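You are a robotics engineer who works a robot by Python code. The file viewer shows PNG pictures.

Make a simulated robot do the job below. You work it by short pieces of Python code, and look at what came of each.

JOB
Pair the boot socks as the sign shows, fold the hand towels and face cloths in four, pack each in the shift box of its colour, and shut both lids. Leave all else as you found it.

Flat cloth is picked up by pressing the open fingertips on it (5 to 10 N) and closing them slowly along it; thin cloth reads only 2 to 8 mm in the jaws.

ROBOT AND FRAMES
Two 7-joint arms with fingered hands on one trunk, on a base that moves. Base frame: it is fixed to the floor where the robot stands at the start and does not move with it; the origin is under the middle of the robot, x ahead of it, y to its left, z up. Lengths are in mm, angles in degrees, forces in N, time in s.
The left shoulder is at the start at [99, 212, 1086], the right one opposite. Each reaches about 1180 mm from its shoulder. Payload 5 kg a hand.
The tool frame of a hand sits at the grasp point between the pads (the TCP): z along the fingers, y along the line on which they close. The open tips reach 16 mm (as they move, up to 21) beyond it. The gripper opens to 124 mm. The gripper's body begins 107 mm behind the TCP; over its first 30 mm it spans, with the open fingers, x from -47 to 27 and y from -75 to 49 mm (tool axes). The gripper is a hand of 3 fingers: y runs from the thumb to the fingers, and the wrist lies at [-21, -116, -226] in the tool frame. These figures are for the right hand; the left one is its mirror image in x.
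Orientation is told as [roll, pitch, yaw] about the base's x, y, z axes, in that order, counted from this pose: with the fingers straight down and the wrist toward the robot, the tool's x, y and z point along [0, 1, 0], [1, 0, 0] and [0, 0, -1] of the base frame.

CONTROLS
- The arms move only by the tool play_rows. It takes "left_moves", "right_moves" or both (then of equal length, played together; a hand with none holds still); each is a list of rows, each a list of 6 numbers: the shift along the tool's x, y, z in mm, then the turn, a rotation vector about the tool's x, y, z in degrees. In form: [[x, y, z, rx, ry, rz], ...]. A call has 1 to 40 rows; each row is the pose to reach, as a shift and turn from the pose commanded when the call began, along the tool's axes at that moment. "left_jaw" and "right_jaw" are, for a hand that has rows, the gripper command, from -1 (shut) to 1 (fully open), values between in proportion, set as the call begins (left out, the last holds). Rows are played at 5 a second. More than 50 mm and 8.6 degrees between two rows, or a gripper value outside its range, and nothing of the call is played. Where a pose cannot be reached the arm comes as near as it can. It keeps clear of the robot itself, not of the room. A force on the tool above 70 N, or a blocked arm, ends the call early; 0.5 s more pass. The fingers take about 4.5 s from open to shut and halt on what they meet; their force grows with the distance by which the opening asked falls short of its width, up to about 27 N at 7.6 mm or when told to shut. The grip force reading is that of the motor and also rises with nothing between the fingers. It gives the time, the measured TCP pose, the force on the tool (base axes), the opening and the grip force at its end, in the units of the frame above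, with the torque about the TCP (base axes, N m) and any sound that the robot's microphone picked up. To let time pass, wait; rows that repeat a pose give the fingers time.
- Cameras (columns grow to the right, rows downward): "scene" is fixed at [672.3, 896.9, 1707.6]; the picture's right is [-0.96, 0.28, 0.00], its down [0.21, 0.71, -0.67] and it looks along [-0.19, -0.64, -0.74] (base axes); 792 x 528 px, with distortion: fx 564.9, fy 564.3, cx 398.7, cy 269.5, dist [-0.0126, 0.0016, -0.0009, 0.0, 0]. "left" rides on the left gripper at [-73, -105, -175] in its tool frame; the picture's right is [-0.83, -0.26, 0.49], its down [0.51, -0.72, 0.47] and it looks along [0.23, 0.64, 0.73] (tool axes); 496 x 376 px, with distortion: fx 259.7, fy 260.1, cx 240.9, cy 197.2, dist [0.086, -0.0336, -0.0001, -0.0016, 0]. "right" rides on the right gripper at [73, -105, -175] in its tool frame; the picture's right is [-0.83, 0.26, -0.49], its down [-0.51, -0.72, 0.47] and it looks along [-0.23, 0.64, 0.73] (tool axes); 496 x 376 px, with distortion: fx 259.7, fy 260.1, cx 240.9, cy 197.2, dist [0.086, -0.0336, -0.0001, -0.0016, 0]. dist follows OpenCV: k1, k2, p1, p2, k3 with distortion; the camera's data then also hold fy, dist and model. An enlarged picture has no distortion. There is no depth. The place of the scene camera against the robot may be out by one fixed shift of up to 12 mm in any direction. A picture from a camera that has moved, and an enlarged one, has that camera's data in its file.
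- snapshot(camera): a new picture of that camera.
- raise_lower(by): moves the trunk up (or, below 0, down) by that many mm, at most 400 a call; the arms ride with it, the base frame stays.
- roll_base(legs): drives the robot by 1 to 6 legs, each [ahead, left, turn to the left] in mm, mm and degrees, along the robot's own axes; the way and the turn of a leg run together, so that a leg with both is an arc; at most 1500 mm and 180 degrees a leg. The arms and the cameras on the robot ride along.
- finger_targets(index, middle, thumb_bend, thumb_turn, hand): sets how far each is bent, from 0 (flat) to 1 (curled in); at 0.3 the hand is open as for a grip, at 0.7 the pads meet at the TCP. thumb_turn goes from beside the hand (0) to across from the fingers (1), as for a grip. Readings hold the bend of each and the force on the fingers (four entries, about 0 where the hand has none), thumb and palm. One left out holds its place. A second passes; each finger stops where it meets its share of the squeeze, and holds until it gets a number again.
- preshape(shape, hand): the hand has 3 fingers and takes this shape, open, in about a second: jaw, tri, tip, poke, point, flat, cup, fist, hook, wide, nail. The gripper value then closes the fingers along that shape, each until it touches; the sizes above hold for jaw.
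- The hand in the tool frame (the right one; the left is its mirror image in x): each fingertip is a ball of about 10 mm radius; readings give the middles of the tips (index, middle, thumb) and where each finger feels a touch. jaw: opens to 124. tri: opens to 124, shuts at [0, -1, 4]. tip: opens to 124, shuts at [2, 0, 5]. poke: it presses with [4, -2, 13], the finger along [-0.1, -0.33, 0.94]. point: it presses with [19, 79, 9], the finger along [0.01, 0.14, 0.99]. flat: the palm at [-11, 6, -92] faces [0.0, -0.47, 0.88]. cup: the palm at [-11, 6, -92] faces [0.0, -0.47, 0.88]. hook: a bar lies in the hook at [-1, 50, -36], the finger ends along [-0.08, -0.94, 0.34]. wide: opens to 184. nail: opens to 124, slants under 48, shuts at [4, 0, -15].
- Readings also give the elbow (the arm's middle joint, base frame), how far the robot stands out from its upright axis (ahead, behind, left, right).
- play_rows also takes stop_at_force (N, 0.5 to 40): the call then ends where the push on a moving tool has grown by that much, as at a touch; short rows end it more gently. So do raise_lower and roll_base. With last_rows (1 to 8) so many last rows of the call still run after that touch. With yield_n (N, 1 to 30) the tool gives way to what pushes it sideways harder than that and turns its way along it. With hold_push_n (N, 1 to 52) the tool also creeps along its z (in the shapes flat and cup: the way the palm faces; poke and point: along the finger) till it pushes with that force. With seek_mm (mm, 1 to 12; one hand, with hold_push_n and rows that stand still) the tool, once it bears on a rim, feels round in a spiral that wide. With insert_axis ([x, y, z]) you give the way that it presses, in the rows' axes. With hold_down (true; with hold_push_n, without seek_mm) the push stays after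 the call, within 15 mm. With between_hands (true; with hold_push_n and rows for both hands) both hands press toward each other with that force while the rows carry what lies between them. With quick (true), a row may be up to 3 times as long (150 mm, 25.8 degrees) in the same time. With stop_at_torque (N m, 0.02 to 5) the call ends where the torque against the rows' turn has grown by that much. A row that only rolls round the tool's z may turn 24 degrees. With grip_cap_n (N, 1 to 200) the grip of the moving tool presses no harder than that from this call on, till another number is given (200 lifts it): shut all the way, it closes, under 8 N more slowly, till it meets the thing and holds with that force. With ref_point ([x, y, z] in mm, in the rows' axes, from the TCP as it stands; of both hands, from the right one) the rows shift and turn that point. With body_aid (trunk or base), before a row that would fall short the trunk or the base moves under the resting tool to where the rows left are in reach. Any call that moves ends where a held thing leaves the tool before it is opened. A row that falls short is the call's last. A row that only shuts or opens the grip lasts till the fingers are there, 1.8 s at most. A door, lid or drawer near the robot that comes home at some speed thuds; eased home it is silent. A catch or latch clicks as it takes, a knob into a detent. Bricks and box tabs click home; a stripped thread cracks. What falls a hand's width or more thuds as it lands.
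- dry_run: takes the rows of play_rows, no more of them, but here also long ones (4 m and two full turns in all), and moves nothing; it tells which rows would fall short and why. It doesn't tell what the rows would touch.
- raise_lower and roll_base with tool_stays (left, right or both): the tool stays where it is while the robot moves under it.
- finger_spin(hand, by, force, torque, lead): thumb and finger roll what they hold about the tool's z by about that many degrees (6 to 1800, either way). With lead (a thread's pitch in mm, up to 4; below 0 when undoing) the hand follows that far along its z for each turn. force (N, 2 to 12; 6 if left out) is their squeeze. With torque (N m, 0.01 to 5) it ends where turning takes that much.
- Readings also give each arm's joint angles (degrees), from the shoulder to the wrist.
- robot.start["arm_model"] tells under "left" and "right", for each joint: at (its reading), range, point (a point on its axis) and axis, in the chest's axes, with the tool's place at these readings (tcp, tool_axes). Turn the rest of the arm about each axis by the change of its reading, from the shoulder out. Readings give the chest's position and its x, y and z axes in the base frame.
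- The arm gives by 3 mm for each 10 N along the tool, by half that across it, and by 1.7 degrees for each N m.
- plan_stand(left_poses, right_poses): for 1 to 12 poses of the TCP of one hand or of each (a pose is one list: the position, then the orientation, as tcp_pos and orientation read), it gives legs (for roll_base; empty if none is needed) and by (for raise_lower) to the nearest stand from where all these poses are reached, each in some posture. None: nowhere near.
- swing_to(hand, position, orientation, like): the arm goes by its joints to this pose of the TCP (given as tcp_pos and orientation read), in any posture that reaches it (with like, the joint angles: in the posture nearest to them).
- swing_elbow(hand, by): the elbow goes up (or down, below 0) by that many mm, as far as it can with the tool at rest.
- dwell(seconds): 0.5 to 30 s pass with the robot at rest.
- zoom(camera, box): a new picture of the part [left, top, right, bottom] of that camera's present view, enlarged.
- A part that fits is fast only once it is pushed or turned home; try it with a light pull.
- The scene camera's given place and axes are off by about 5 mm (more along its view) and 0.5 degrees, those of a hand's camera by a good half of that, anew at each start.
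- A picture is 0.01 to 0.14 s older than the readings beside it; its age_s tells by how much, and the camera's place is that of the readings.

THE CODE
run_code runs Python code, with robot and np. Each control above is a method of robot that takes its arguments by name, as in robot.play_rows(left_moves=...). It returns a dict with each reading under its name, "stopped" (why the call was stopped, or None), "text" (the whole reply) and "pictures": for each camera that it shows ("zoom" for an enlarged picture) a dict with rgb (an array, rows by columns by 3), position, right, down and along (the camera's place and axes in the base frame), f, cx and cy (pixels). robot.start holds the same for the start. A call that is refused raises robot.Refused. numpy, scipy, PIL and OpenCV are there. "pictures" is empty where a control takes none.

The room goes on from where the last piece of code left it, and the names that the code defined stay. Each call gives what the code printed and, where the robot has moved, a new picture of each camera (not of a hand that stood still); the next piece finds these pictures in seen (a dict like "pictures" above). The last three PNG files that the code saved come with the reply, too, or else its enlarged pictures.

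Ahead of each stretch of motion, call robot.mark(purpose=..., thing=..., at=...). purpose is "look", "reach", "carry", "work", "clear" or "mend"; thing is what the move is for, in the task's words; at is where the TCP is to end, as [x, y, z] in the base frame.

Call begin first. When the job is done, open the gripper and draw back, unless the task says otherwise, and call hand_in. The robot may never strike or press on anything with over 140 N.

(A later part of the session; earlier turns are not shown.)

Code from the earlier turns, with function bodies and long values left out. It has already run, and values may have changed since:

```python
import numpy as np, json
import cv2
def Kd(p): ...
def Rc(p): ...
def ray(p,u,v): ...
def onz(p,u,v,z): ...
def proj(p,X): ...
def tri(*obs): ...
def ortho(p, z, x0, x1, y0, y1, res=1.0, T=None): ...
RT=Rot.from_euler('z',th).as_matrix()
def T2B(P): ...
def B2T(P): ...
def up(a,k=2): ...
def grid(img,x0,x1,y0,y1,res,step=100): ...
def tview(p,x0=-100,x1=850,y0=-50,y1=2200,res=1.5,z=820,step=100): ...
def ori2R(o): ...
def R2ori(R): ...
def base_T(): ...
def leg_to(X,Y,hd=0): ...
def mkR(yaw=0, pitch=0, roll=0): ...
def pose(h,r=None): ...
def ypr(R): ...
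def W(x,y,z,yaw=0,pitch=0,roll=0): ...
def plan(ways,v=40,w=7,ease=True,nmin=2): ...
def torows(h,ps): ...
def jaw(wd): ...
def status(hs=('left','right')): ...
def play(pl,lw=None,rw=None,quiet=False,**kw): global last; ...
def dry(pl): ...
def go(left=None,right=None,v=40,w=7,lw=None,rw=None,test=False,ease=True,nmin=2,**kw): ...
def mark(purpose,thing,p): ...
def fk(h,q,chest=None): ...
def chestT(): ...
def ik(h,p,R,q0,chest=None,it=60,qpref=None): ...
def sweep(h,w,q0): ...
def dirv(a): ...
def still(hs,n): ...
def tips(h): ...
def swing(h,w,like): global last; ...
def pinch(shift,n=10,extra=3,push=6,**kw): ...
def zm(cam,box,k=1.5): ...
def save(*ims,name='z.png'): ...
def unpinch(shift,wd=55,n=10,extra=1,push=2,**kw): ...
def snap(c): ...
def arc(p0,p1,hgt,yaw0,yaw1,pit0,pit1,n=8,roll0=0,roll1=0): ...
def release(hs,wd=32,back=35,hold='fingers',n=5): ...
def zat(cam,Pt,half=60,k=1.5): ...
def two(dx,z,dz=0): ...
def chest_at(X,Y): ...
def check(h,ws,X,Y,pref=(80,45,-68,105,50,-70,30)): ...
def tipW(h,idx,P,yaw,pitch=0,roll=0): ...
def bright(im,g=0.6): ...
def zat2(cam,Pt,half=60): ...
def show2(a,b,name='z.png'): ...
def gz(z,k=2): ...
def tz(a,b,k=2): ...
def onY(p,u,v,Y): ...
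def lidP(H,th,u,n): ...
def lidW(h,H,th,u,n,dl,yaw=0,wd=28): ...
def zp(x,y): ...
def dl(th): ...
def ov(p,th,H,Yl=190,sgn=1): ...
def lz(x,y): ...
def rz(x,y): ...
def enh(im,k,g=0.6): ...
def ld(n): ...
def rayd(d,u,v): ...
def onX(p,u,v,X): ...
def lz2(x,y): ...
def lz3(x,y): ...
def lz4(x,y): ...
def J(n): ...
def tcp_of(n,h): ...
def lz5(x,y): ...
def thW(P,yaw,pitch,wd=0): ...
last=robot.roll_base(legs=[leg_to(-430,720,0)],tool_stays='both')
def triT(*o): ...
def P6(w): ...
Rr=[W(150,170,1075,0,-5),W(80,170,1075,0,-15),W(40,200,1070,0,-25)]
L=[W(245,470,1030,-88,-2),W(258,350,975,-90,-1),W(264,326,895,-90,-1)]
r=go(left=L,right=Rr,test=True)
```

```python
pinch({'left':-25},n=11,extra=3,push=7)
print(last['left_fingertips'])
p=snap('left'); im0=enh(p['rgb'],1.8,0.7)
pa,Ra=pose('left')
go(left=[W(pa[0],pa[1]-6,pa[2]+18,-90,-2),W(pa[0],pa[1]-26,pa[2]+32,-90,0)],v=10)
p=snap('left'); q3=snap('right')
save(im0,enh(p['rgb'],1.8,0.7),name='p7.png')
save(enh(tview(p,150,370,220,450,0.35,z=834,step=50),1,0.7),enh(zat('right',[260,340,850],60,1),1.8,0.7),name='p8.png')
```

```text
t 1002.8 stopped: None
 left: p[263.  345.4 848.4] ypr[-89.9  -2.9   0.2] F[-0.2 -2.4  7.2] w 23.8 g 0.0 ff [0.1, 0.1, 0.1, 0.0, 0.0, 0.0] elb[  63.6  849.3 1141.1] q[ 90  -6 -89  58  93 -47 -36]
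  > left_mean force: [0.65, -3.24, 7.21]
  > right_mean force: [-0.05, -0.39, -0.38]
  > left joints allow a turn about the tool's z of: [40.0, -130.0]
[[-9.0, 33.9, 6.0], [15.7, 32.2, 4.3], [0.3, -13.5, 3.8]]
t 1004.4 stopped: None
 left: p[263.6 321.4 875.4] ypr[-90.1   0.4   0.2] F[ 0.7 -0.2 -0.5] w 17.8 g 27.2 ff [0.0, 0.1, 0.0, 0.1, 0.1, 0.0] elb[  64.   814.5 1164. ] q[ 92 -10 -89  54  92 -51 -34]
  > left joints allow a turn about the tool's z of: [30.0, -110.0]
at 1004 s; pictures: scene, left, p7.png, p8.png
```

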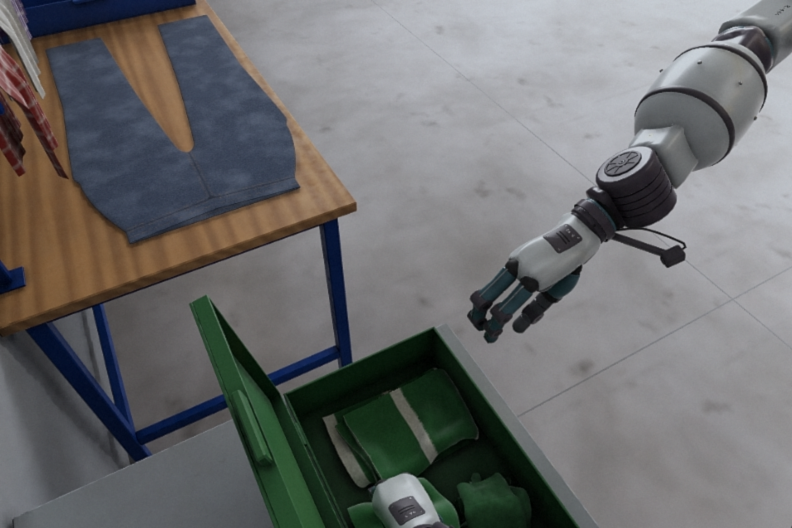

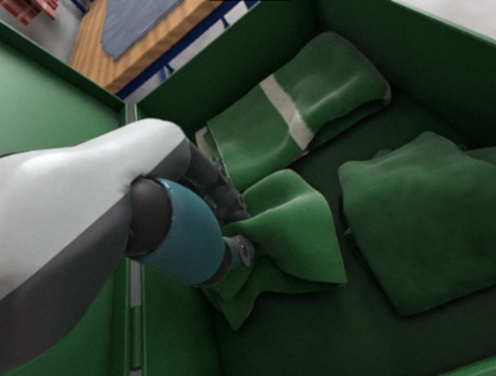

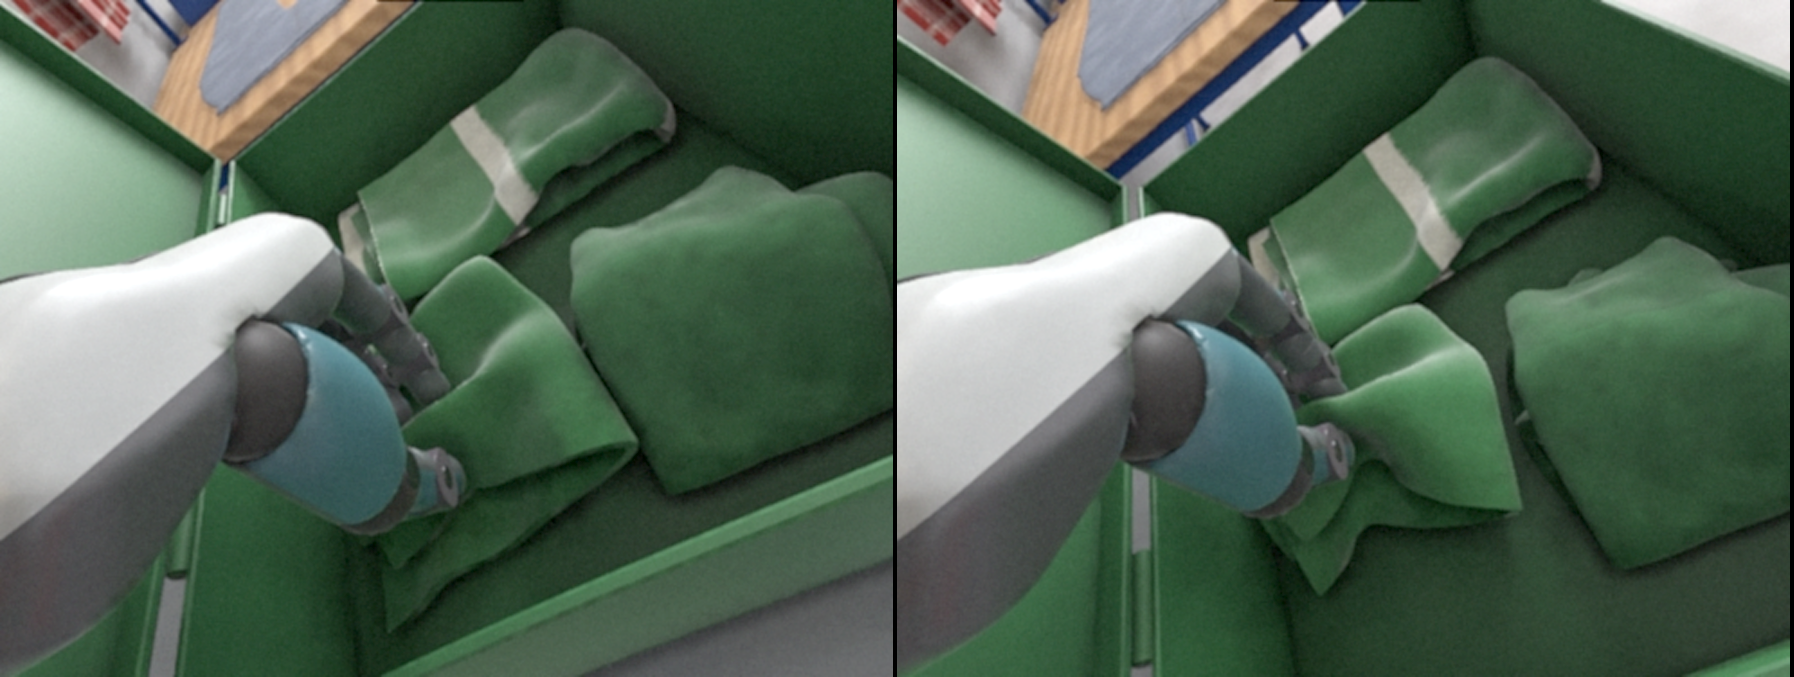

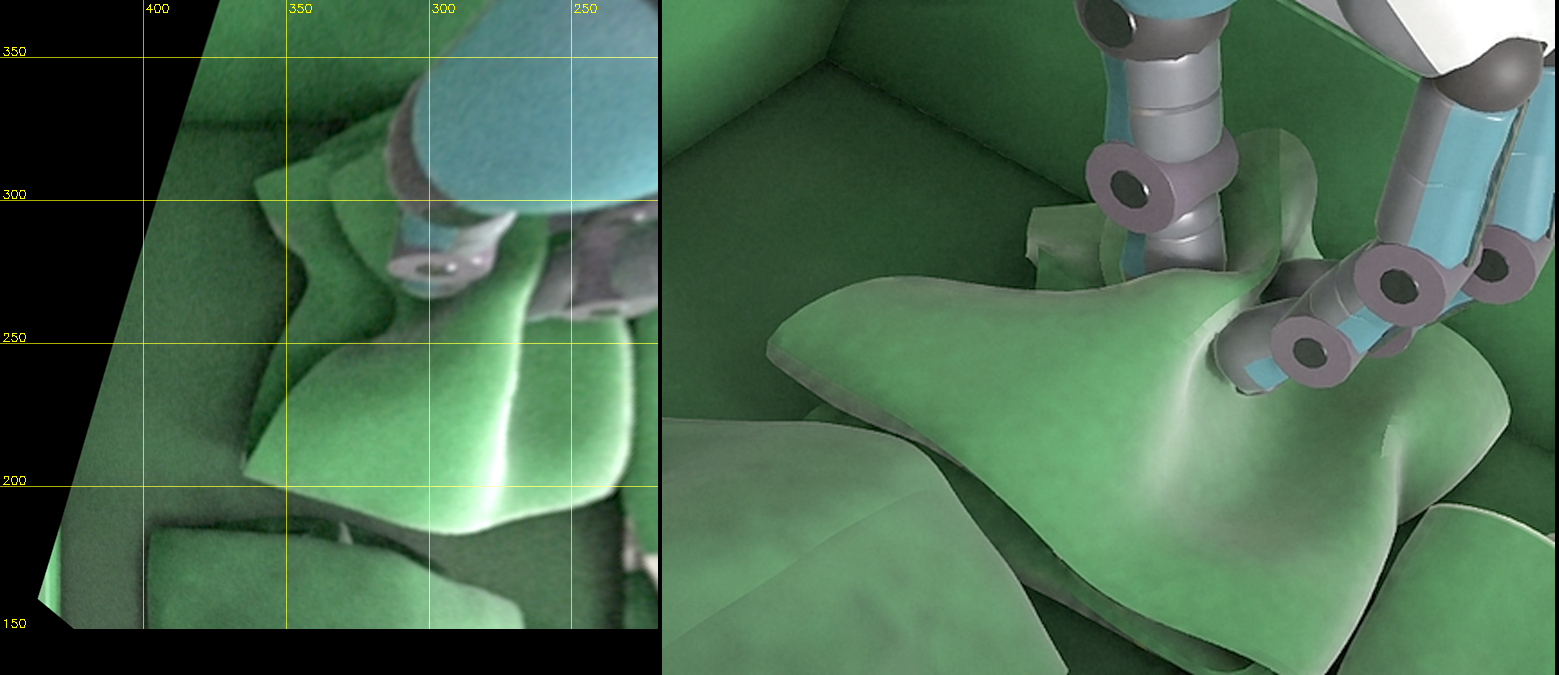

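```python
L=[W(258,325,930,-90,0),W(255,360,995,-85,-1),W(265,520,1000,-55,-2),W(330,700,950,0,-2)]
r=go(left=L,test=True); print(r['text'][:40])
if 'every row' in r['text']:
    mark('mend','green face cloth',[60,760,850])
    go(left=L,v=24,w=6)
    if not last['stopped']:
        last=robot.roll_base(legs=[leg_to(-690,780,0)])
        status(); print(base_T())
    p=snap('left'); q3=snap('right')
    save(enh(p['rgb'],1.8,0.7),enh(tview(p,-100,250,600,950,0.5,z=820,step=50),1,0.7),name='p9.png')
```

```text
dry 17 rows: every row is in reach
left fingertips at the last pose, as now bent (base frame): [[601.0, 1044.0, 947.0], [597.0, 1068.0, 948.0], [575.0, 1047.0, 950.0]]
every row is in reach
left fingertips at
t 1009.4 stopped: None
 left: p[330.6 700.  950.6] ypr[-0.1 -1.7  0. ] F[ 0.4  0.  -0.5] w 17.2 g 27.3 ff [0.1, 0.0, 0.1, 0.1, 0.1, 0.0] elb[  48.  1131.3 1223.2] q[100  29 -92 102  41 -75  80]
  > left joints allow a turn about the tool's z of: [220.0, -110.0]
t 1012.1 stopped: None
 left: p[ 60.7 759.4 950.3] ypr[ 0.  -1.7  0.1] F[ 0.4  0.1 -0.6] w 17.2 g 27.0 ff [0.1, 0.0, 0.1, 0.0, 0.0, 0.1] elb[-223.7 1190.3 1223. ] q[100  29 -93 102  41 -75  80]
 right: p[-227.7  257.6 1069.1] ypr[  0.6 -25.   -0.1] F[ 0.1 -0.5 -0.8] w 42.2 g 0.1 ff [0.0, 0.0, 0.1, 0.0, 0.1, 0.1] elb[-837.4  126.5 1353.6] q[ 96 119 -94 137  29 -21  61]
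(array([-701.2,  775.3]), 0.5500000000000007)
at 1012 s; pictures: scene, right, left, p9.png
```

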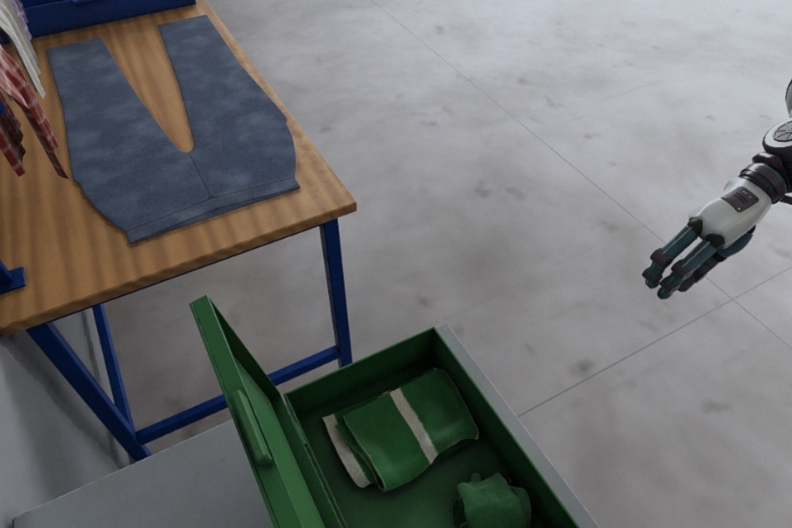

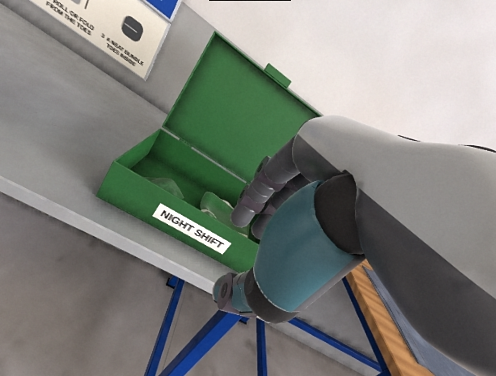

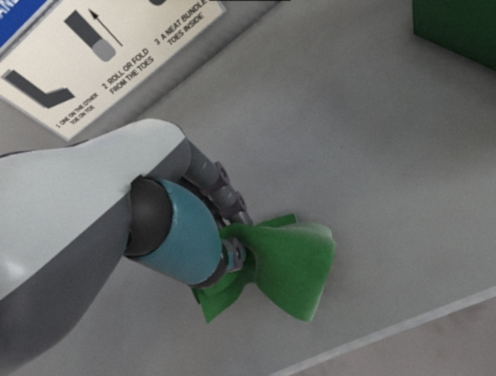

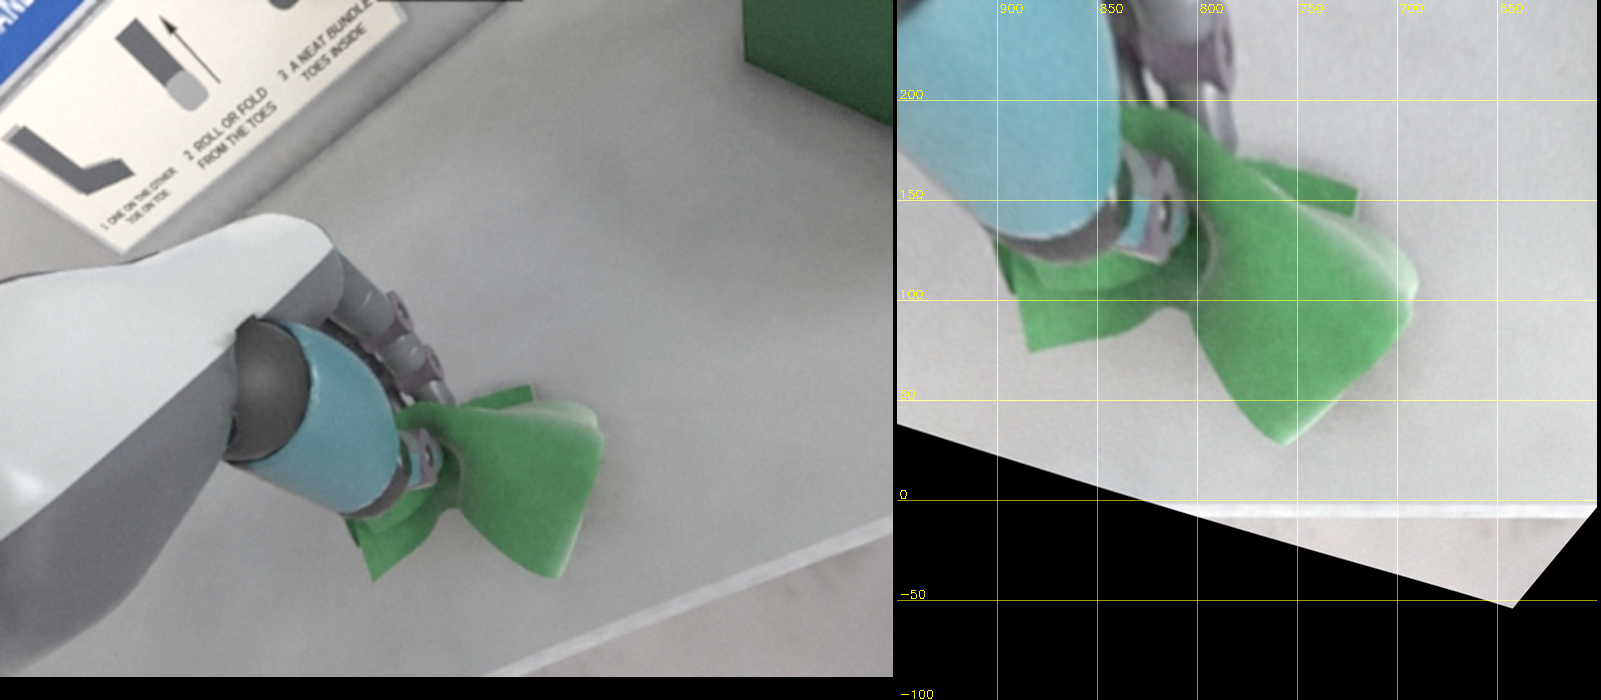

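```python
Rr=[W(-150,430,1020,0,-40),W(-110,600,930,0,-65)]
r=go(right=Rr+[W(-90,750,830,0,-80),W(-25,755,820,0,-80)],test=True); print(r['text'][:300])
if 'every row' in r['text']:
    mark('mend','green face cloth',[-25,755,820])
    go(right=Rr,v=35,w=7)
    q3=snap('right')
    save(enh(q3['rgb'],1.8,0.7),enh(zat('right',[60,760,910],70,1),1.8,0.7),name='p10.png')
```

```text
dry 18 rows: every row is in reach
right fingertips at the last pose, as now bent (base frame): [[224.0, 1035.0, 850.0], [229.0, 1012.0, 850.0], [214.0, 1024.0, 786.0]]
every row is in reach
right fingertips at the last pose, as now bent (base frame): [[224.0, 1035.0, 850.0], [229.0, 1012.0, 850.0], [214.0, 1024.0, 786.0]]
t 1015.3 stopped: None
 right: p[-109.7  600.7  930. ] ypr[  0.3 -64.7  -0.4] F[ 0.4 -0.4 -0.5] w 42.2 g 0.1 ff [0.0, 0.1, 0.0, 0.0, 0.0, 0.0] elb[-389.1  195.6 1141.1] q[  81   54 -118  127  -61  -95  116]
  > right joints allow a turn about the tool's z of: [190.0, -270.0]
at 1016 s; pictures: scene, right, p10.png
```

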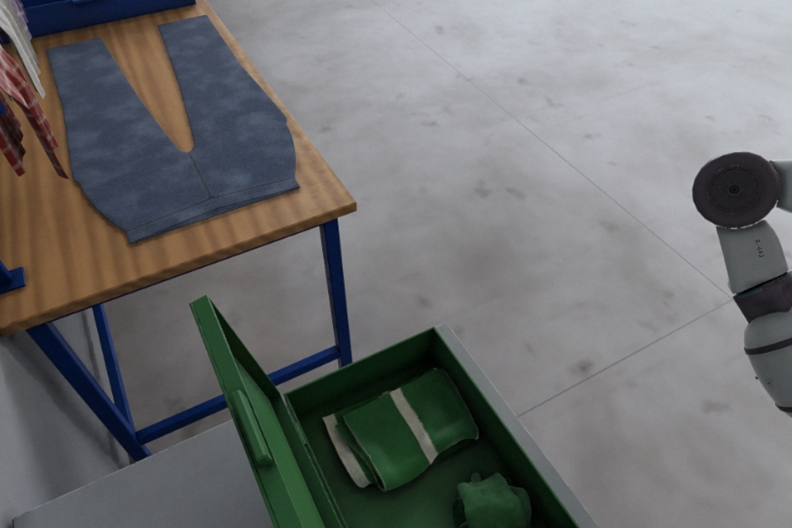

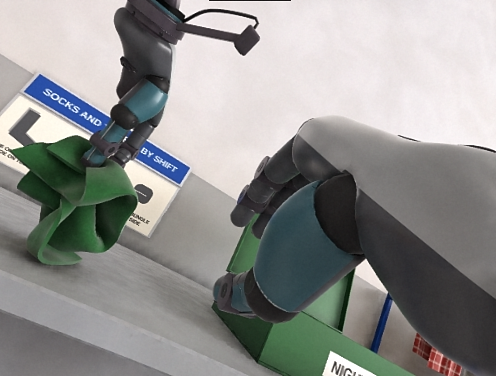

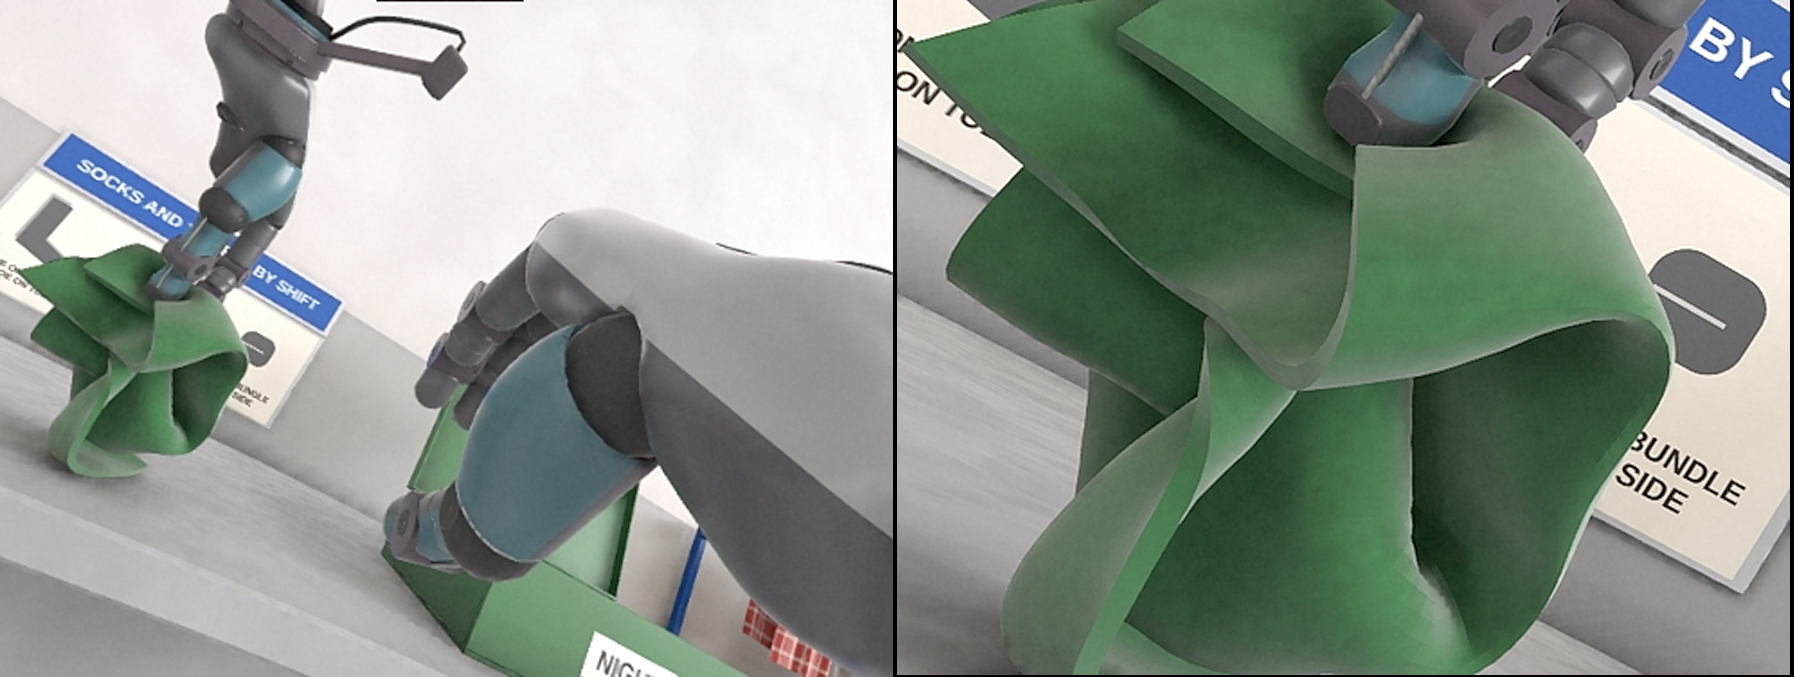

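```python
status()
pL=snap('left'); pR=snap('right'); pS=snap('scene')
save(pL['rgb'],pR['rgb'],name='n0.png')
```

```text
slice(0, 2, None) 'slice' object has no attribute '__name__'
t 1015.3 stopped: None
 left: p[ 60.7 759.6 950.4] ypr[ 0.  -1.7  0.1] F[ 0.4  0.3 -0.8] w 17.2 g 27.1 ff [0.0, 0.1, 0.0, 0.0, 0.1, 0.0] elb[-223.7 1190.3 1223. ] q[100  29 -93 102  41 -75  80]
 right: p[-109.7  600.7  930. ] ypr[  0.3 -64.7  -0.4] F[ 0.4 -0.4 -0.5] w 42.2 g 0.1 ff [0.0, 0.1, 0.0, 0.0, 0.0, 0.0] elb[-389.1  195.6 1141.1] q[  81   54 -118  127  -61  -95  116]
  > right joints allow a turn about the tool's z of: [190.0, -270.0]
at 1016 s; pictures: n0.png
```

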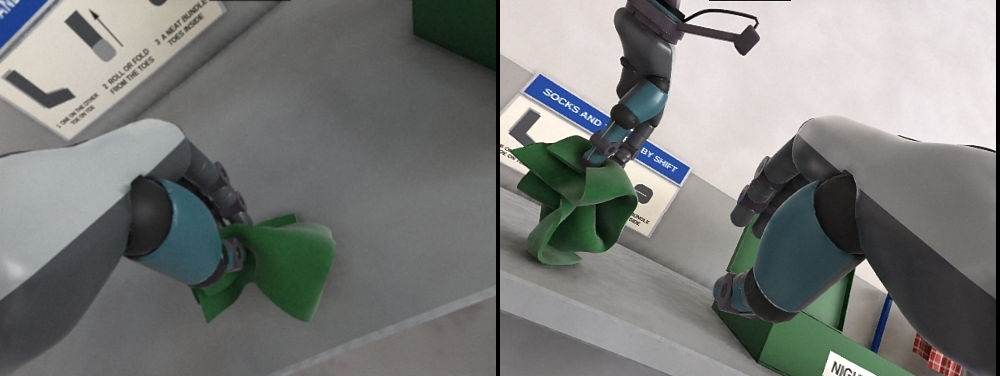

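```python
a=robot.zoom(camera='right',box=[0,110,170,280])['pictures']['zoom']
b=robot.zoom(camera='left',box=[170,190,350,340])['pictures']['zoom']
print(a['rgb'].shape,b['rgb'].shape)
save(a['rgb'],b['rgb'],name='n1.png')
```

```text
(375, 496, 3) (375, 496, 3)
at 1016 s; pictures: n1.png
```

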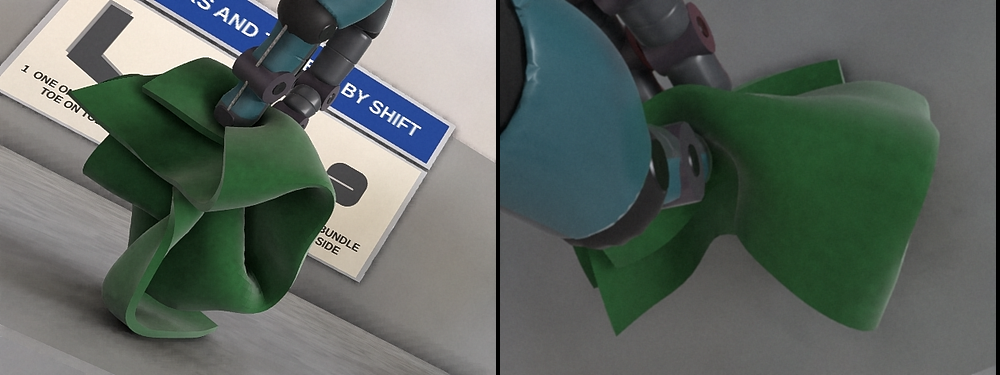

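```python
mark('mend','green face cloth',[80,790,1200])
r=go(left=[W(70,770,1060,0,-5),W(80,790,1200,0,-10)],test=True); print('every row' in r['text'])
go(left=[W(70,770,1060,0,-5),W(80,790,1200,0,-10)],v=25)
pL=snap('left'); pR=snap('right'); pS=snap('scene')
a=zat('right',[80,790,1090],half=120,k=1.6); b=zat('left',[80,790,1090],half=110,k=1.6)
save(a,b,name='n2.png')
print(proj(pS,T2B([80,790,1090])))
```

```text
dry 8 rows: every row is in reach
left fingertips at the last pose, as now bent (base frame): [[334.0, 1077.0, 1200.0], [334.0, 1101.0, 1201.0], [309.0, 1088.0, 1200.0]]
True
t 1018.9 stopped: None
 left: p[  79.7  790.2 1199.9] ypr[ -0.1 -10.   -0.1] F[ 0.5  0.3 -0.8] w 17.2 g 27.2 ff [0.0, 0.1, 0.0, 0.0, 0.0, 0.1] elb[-233.1 1221.8 1342.2] q[115  33 -84 106  51 -83  73]
  > left joints allow a turn about the tool's z of: [220.0, -110.0]
[[-10000. -10000.]]
at 1020 s; pictures: scene, left, n2.png
```

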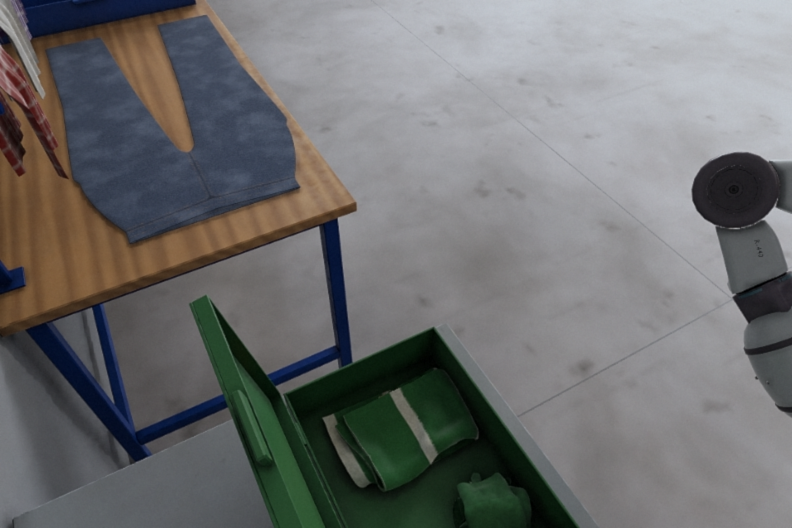

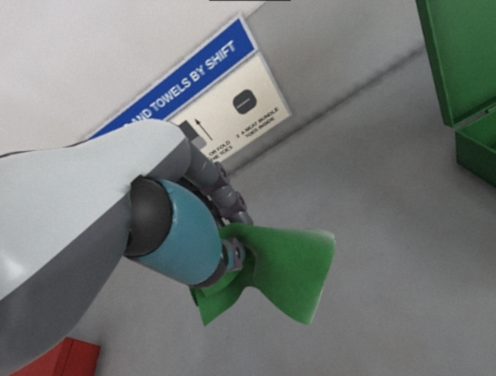

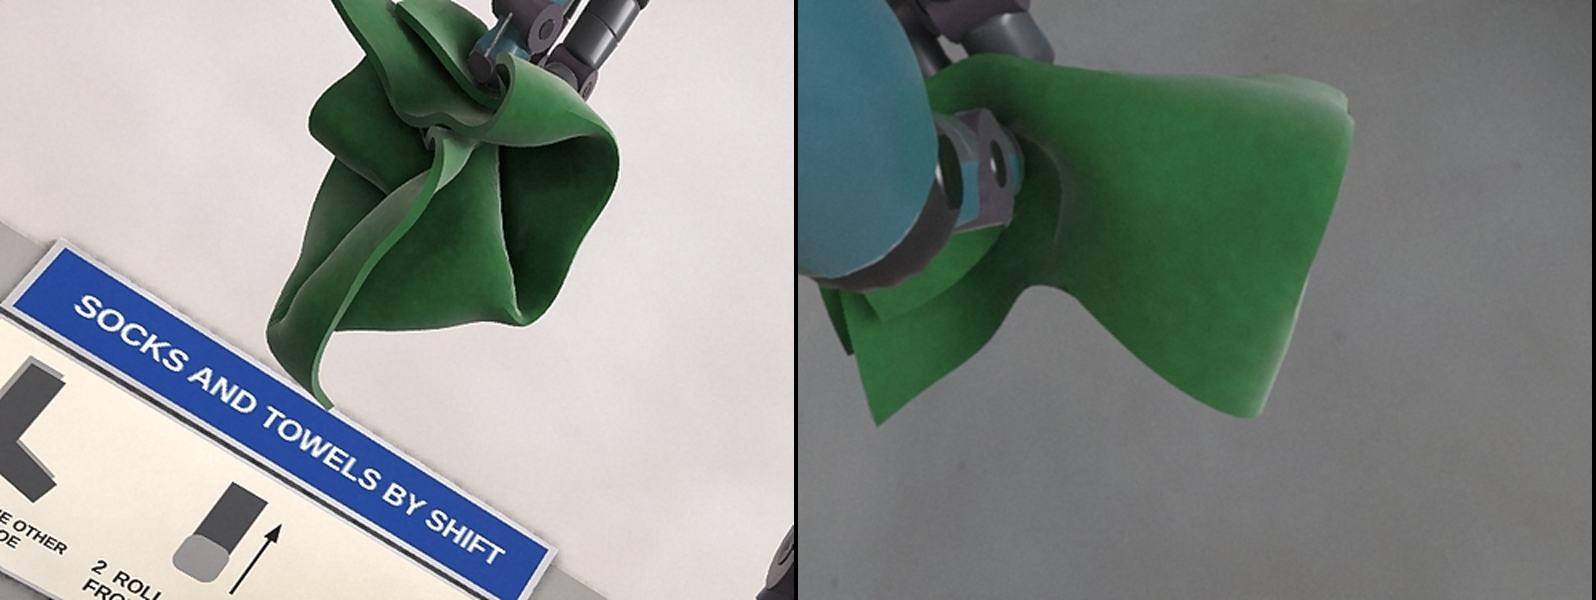

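```python
pR1=snap('right')
z1=robot.zoom(camera='right',box=[50,0,200,170])['pictures']['zoom']
print({k:v for k,v in z1.items() if k!='rgb'})
print(B2T(pR1['position']))
save(cv2.resize(pR1['rgb'],None,fx=2,fy=2),enh(z1['rgb'],2,0.7),name='n3.png')
```

```text
{'position': array([-49. , 883.9, 910.6]), 'right': array([-0.1, -0.9,  0.5]), 'down': array([ 0.2, -0.5, -0.9]), 'along': array([ 1. , -0. ,  0.3]), 'f': 595.8, 'cx': 503.6, 'cy': 435.0, 'age_s': 0.036}
[-313.   674.2  910.6]
at 1020 s; pictures: n3.png
```

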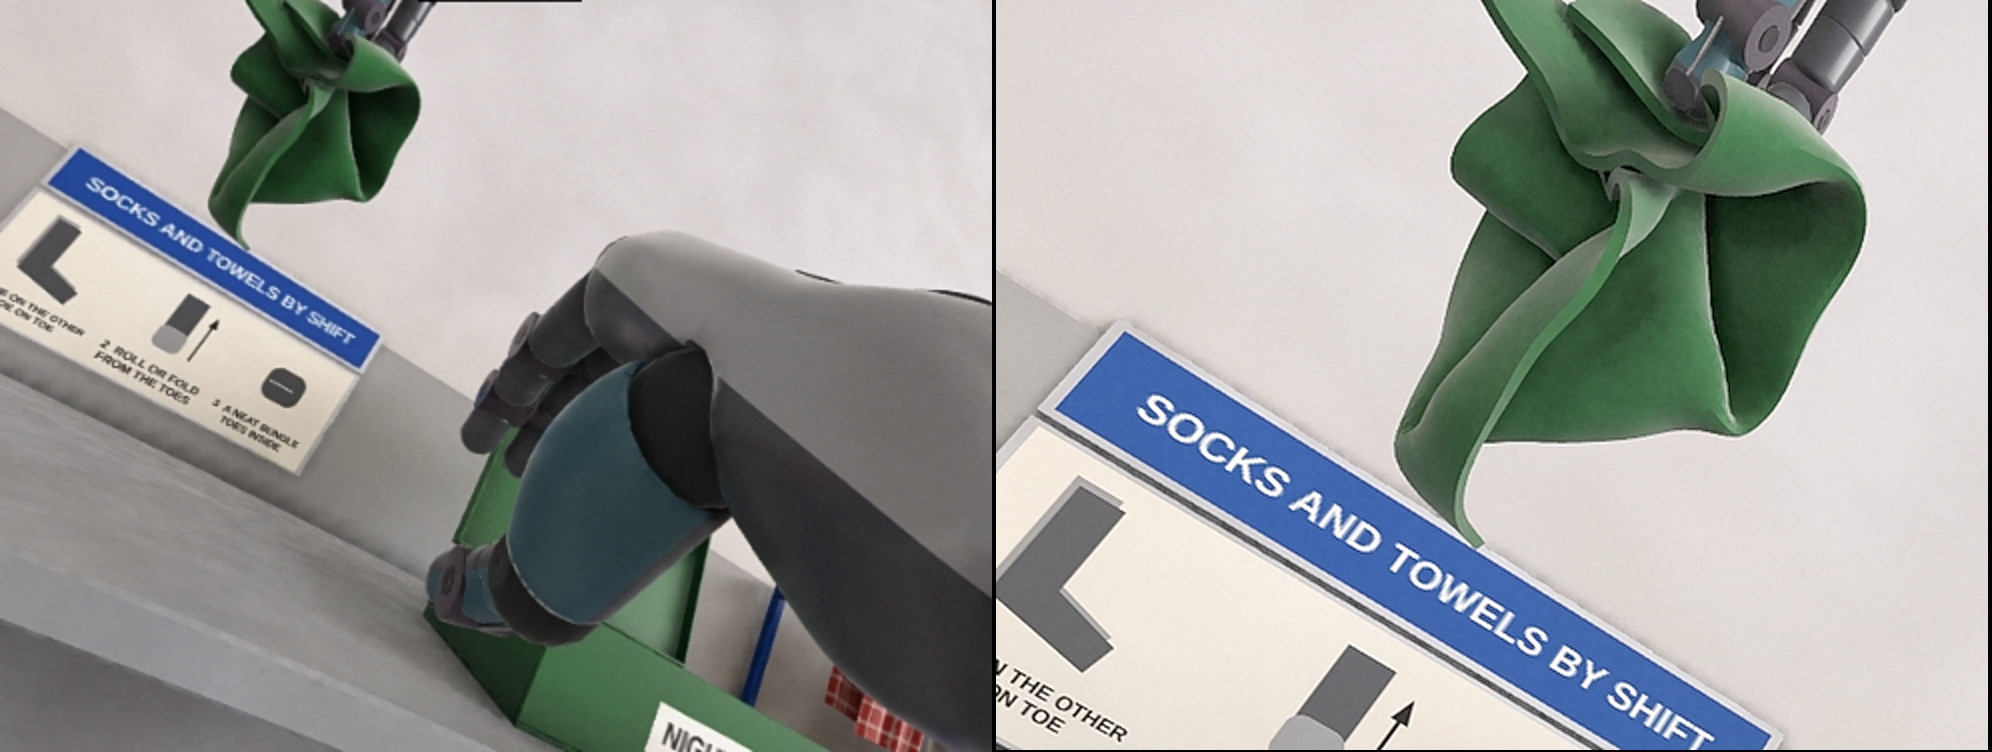

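```python
for X in (30,60,90):
    o,r_=ray(pR1,124,124); o=B2T(o); r_=RT.T@r_; print(o+r_*(X-o[0])/r_[0])
w=[W(-45,690,1020,28,-80)]
r=go(right=w,test=True)
if 'every row' in r['text']:
    mark('reach','green face cloth',[60,790,1050])
    go(right=w,v=30)
    pR2=snap('right')
    z2=zat('right',[60,800,1090],half=90,k=2)
    save(cv2.resize(pR2['rgb'],None,fx=2,fy=2),z2,name='n4.png')
```

```text
[  30.   764.4 1009.7]
[  60.   772.2 1018.3]
[  90.   780.1 1027. ]
dry 6 rows: every row is in reach
right fingertips at the last pose, as now bent (base frame): [[212.0, 969.0, 1051.0], [227.0, 952.0, 1051.0], [208.0, 955.0, 987.0]]
t 1021.3 stopped: None
 right: p[ -44.8  690.  1020.3] ypr[ 28.8 -80.   -0.9] F[ 0.   0.2 -0.2] w 42.2 g 0.1 ff [0.0, 0.0, 0.0, 0.0, 0.0, 0.1] elb[-353.9  202.8 1190. ] q[  92   53 -119  118  -80  -75  137]
  > right joints allow a turn about the tool's z of: [210.0, -240.0]
at 1021 s; pictures: scene, right, n4.png
```

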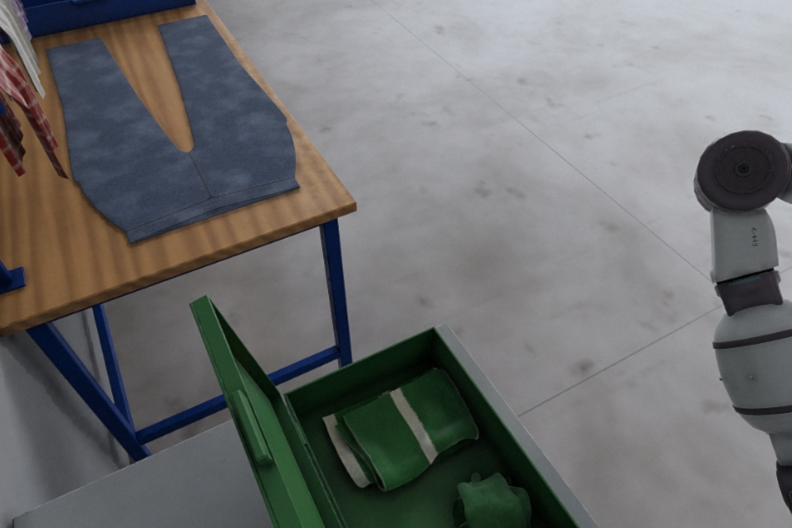

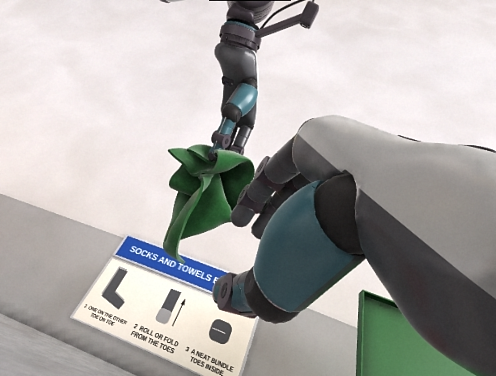

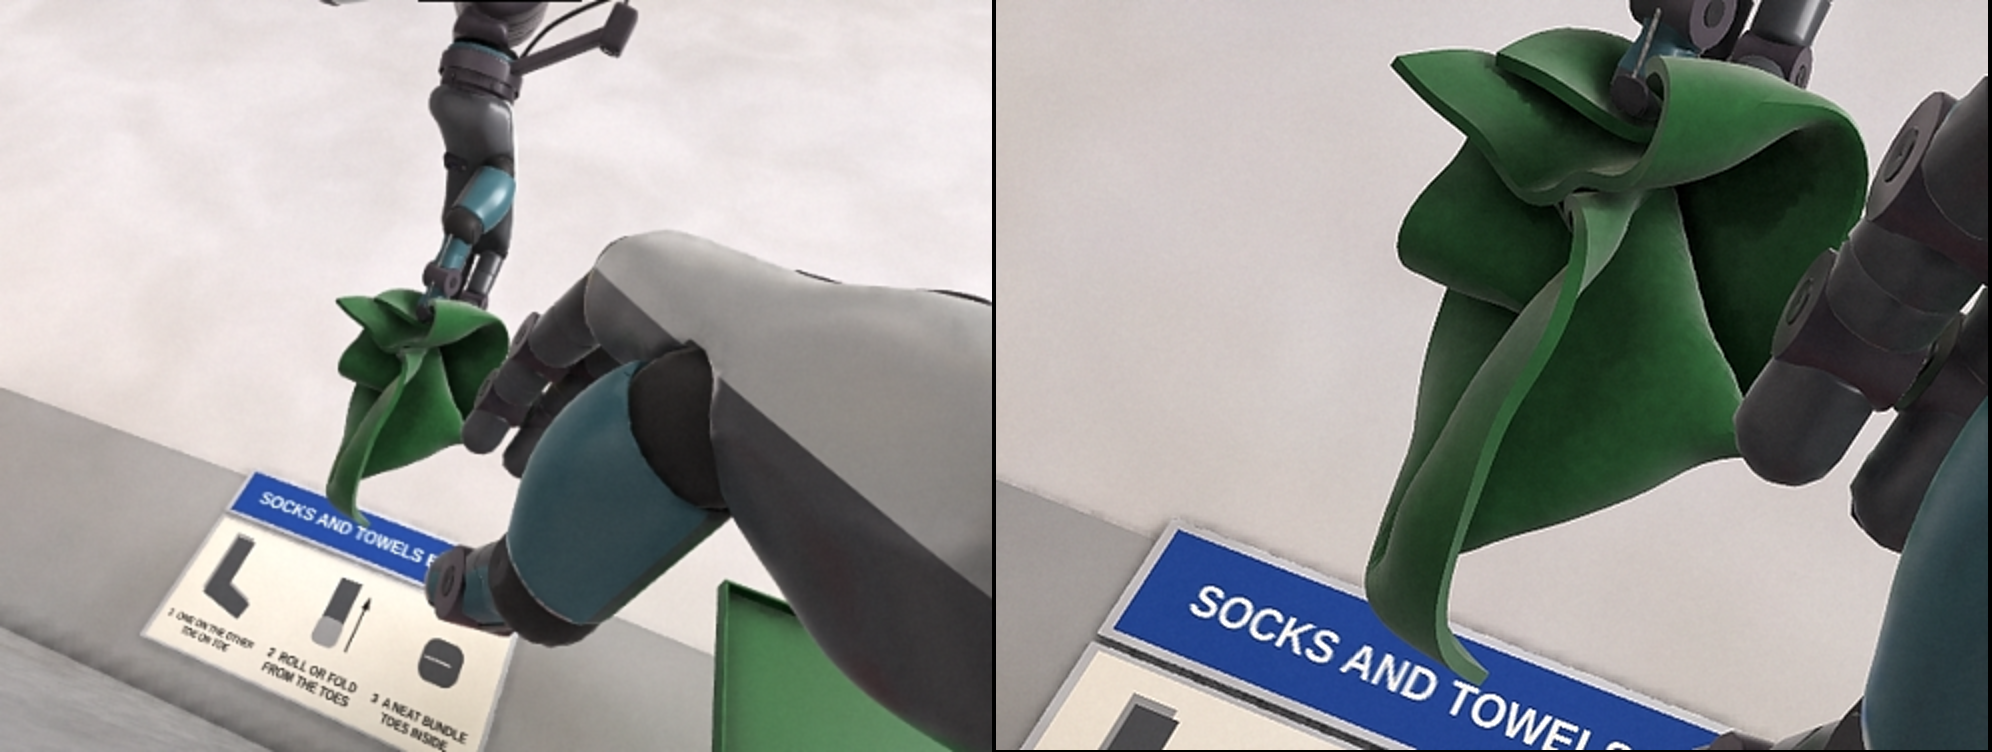

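```python
def zz(cam,Pt,half=60):
    p=snap(cam); u,v=proj(p,T2B(Pt))[0]; hh=half*376/496
    u=np.clip(u,half,496-half); v=np.clip(v,hh,376-hh)
    return robot.zoom(camera=cam,box=[float(u-half),float(v-hh),float(u+half),float(v+hh)])['pictures']['zoom']
z2=zz('right',[60,800,1090],90)
print(z2.keys())
print(triT((pR1,124,124),(pR2,184,262)))
try:
    print('corner',triT((z1,242,272),(z2,(1484-996)/2,678/2)))
except Exception as e: print(e)
# match along near edge by epipolar search
def curve_match(pa,A,pb,B):
    A=np.array(A,float);B=np.array(B,float)
    Bd=np.vstack([np.linspace(B[i],B[i+1],30) for i in range(len(B)-1)])
    for a in A:
        best=min(((sum(tri((pa,*a),(pb,*b))[1]),tuple(b)) for b in Bd))
        print(a,np.round(best[1],1),triT((pa,*a),(pb,*best[1])))
cv=lambda L:[((u-996)/2,v/2) for u,v in L]
curve_match(z1,cv([(1480,545),(1465,520),(1460,495),(1475,450),(1510,390),(1560,320),(1610,265)]),z2,cv([(1486,678),(1462,658),(1443,625),(1450,575),(1475,490),(1505,410),(1550,340),(1577,270)]))
print('far')
curve_match(z1,cv([(1455,525),(1430,497),(1405,470),(1397,440)]),z2,cv([(1480,684),(1445,662),(1410,640),(1380,615),(1366,585),(1372,550)]))
```

```text
dict_keys(['position', 'right', 'down', 'along', 'f', 'cx', 'cy', 'age_s', 'rgb'])
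(array([ 149. ,  795.2, 1043.6]), [0.6, 0.6])
corner (array([ 152.9,  795.4, 1044.1]), [0.7, 0.7])
[242.  272.5] [242.9 337.3] (array([ 149.3,  794.8, 1043.3]), [0.0, 0.0])
[234.5 260. ] [230.1 323.9] (array([ 131.8,  799.1, 1043.3]), [0.1, 0.1])
[232.  247.5] [223.9 309.9] (array([ 118.5,  801.2, 1045.9]), [0.1, 0.1])
[239.5 225. ] [229.6 278.7] (array([ 113. ,  804.3, 1060.9]), [0.1, 0.1])
[257. 195.] [242.1 238.1] (array([  84.2,  797.8, 1074.4]), [0.2, 0.2])
[282. 160.] [265.4 188.1] (array([  73.4,  795.2, 1099.9]), [0.0, 0.0])
[307.  132.5] [285.8 147.1] (array([  44.4,  784.3, 1110.4]), [0.1, 0.1])
far
[229.5 262.5] [222.1 329.5] (array([ 117.9,  796.7, 1035.7]), [0.0, 0.0])
[217.  248.5] [202.3 316.1] (array([  97.9,  802. , 1033.6]), [0.1, 0.1])
[204.5 235. ] [189.8 302.8] (array([ 113.7,  818. , 1041.7]), [0.1, 0.1])
[200.5 220. ] [186.1 285.9] (array([ 123.6,  828.9, 1052.3]), [0.0, 0.0])
at 1021 s; pictures: 1304_zoom.png
```

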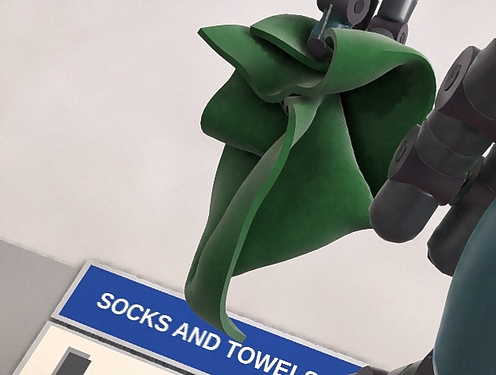

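```python
poseL_a=pose('left')
w=[W(70,850,1200,-100,-10)]
r=go(left=w,test=True)
if 'every row' in r['text']:
    mark('mend','green face cloth',[70,850,1200])
    go(left=w,v=30,w=7)
    pR3=snap('right')
    z3=zz('right',[60,820,1100],90)
    save(cv2.resize(pR3['rgb'],None,fx=2,fy=2),enh(z3['rgb'],2,0.7),name='n5.png')
```

```text
dry 16 rows: every row is in reach
left fingertips at the last pose, as now bent (base frame): [[278.0, 1114.0, 1200.0], [303.0, 1111.0, 1201.0], [293.0, 1138.0, 1200.0]]
t 1025.0 stopped: None
 left: p[  69.3  850.5 1199.5] ypr[-99.9  -9.8   0.3] F[ 0.7 -0.2 -0.9] w 17.2 g 26.7 ff [0.0, 0.0, 0.1, 0.0, 0.1, 0.0] elb[-238.8 1232.5 1279.1] q[105  34 -68  76 121 -82 -58]
  > left joints allow a turn about the tool's z of: [100.0, -240.0]
at 1026 s; pictures: scene, left, n5.png
```

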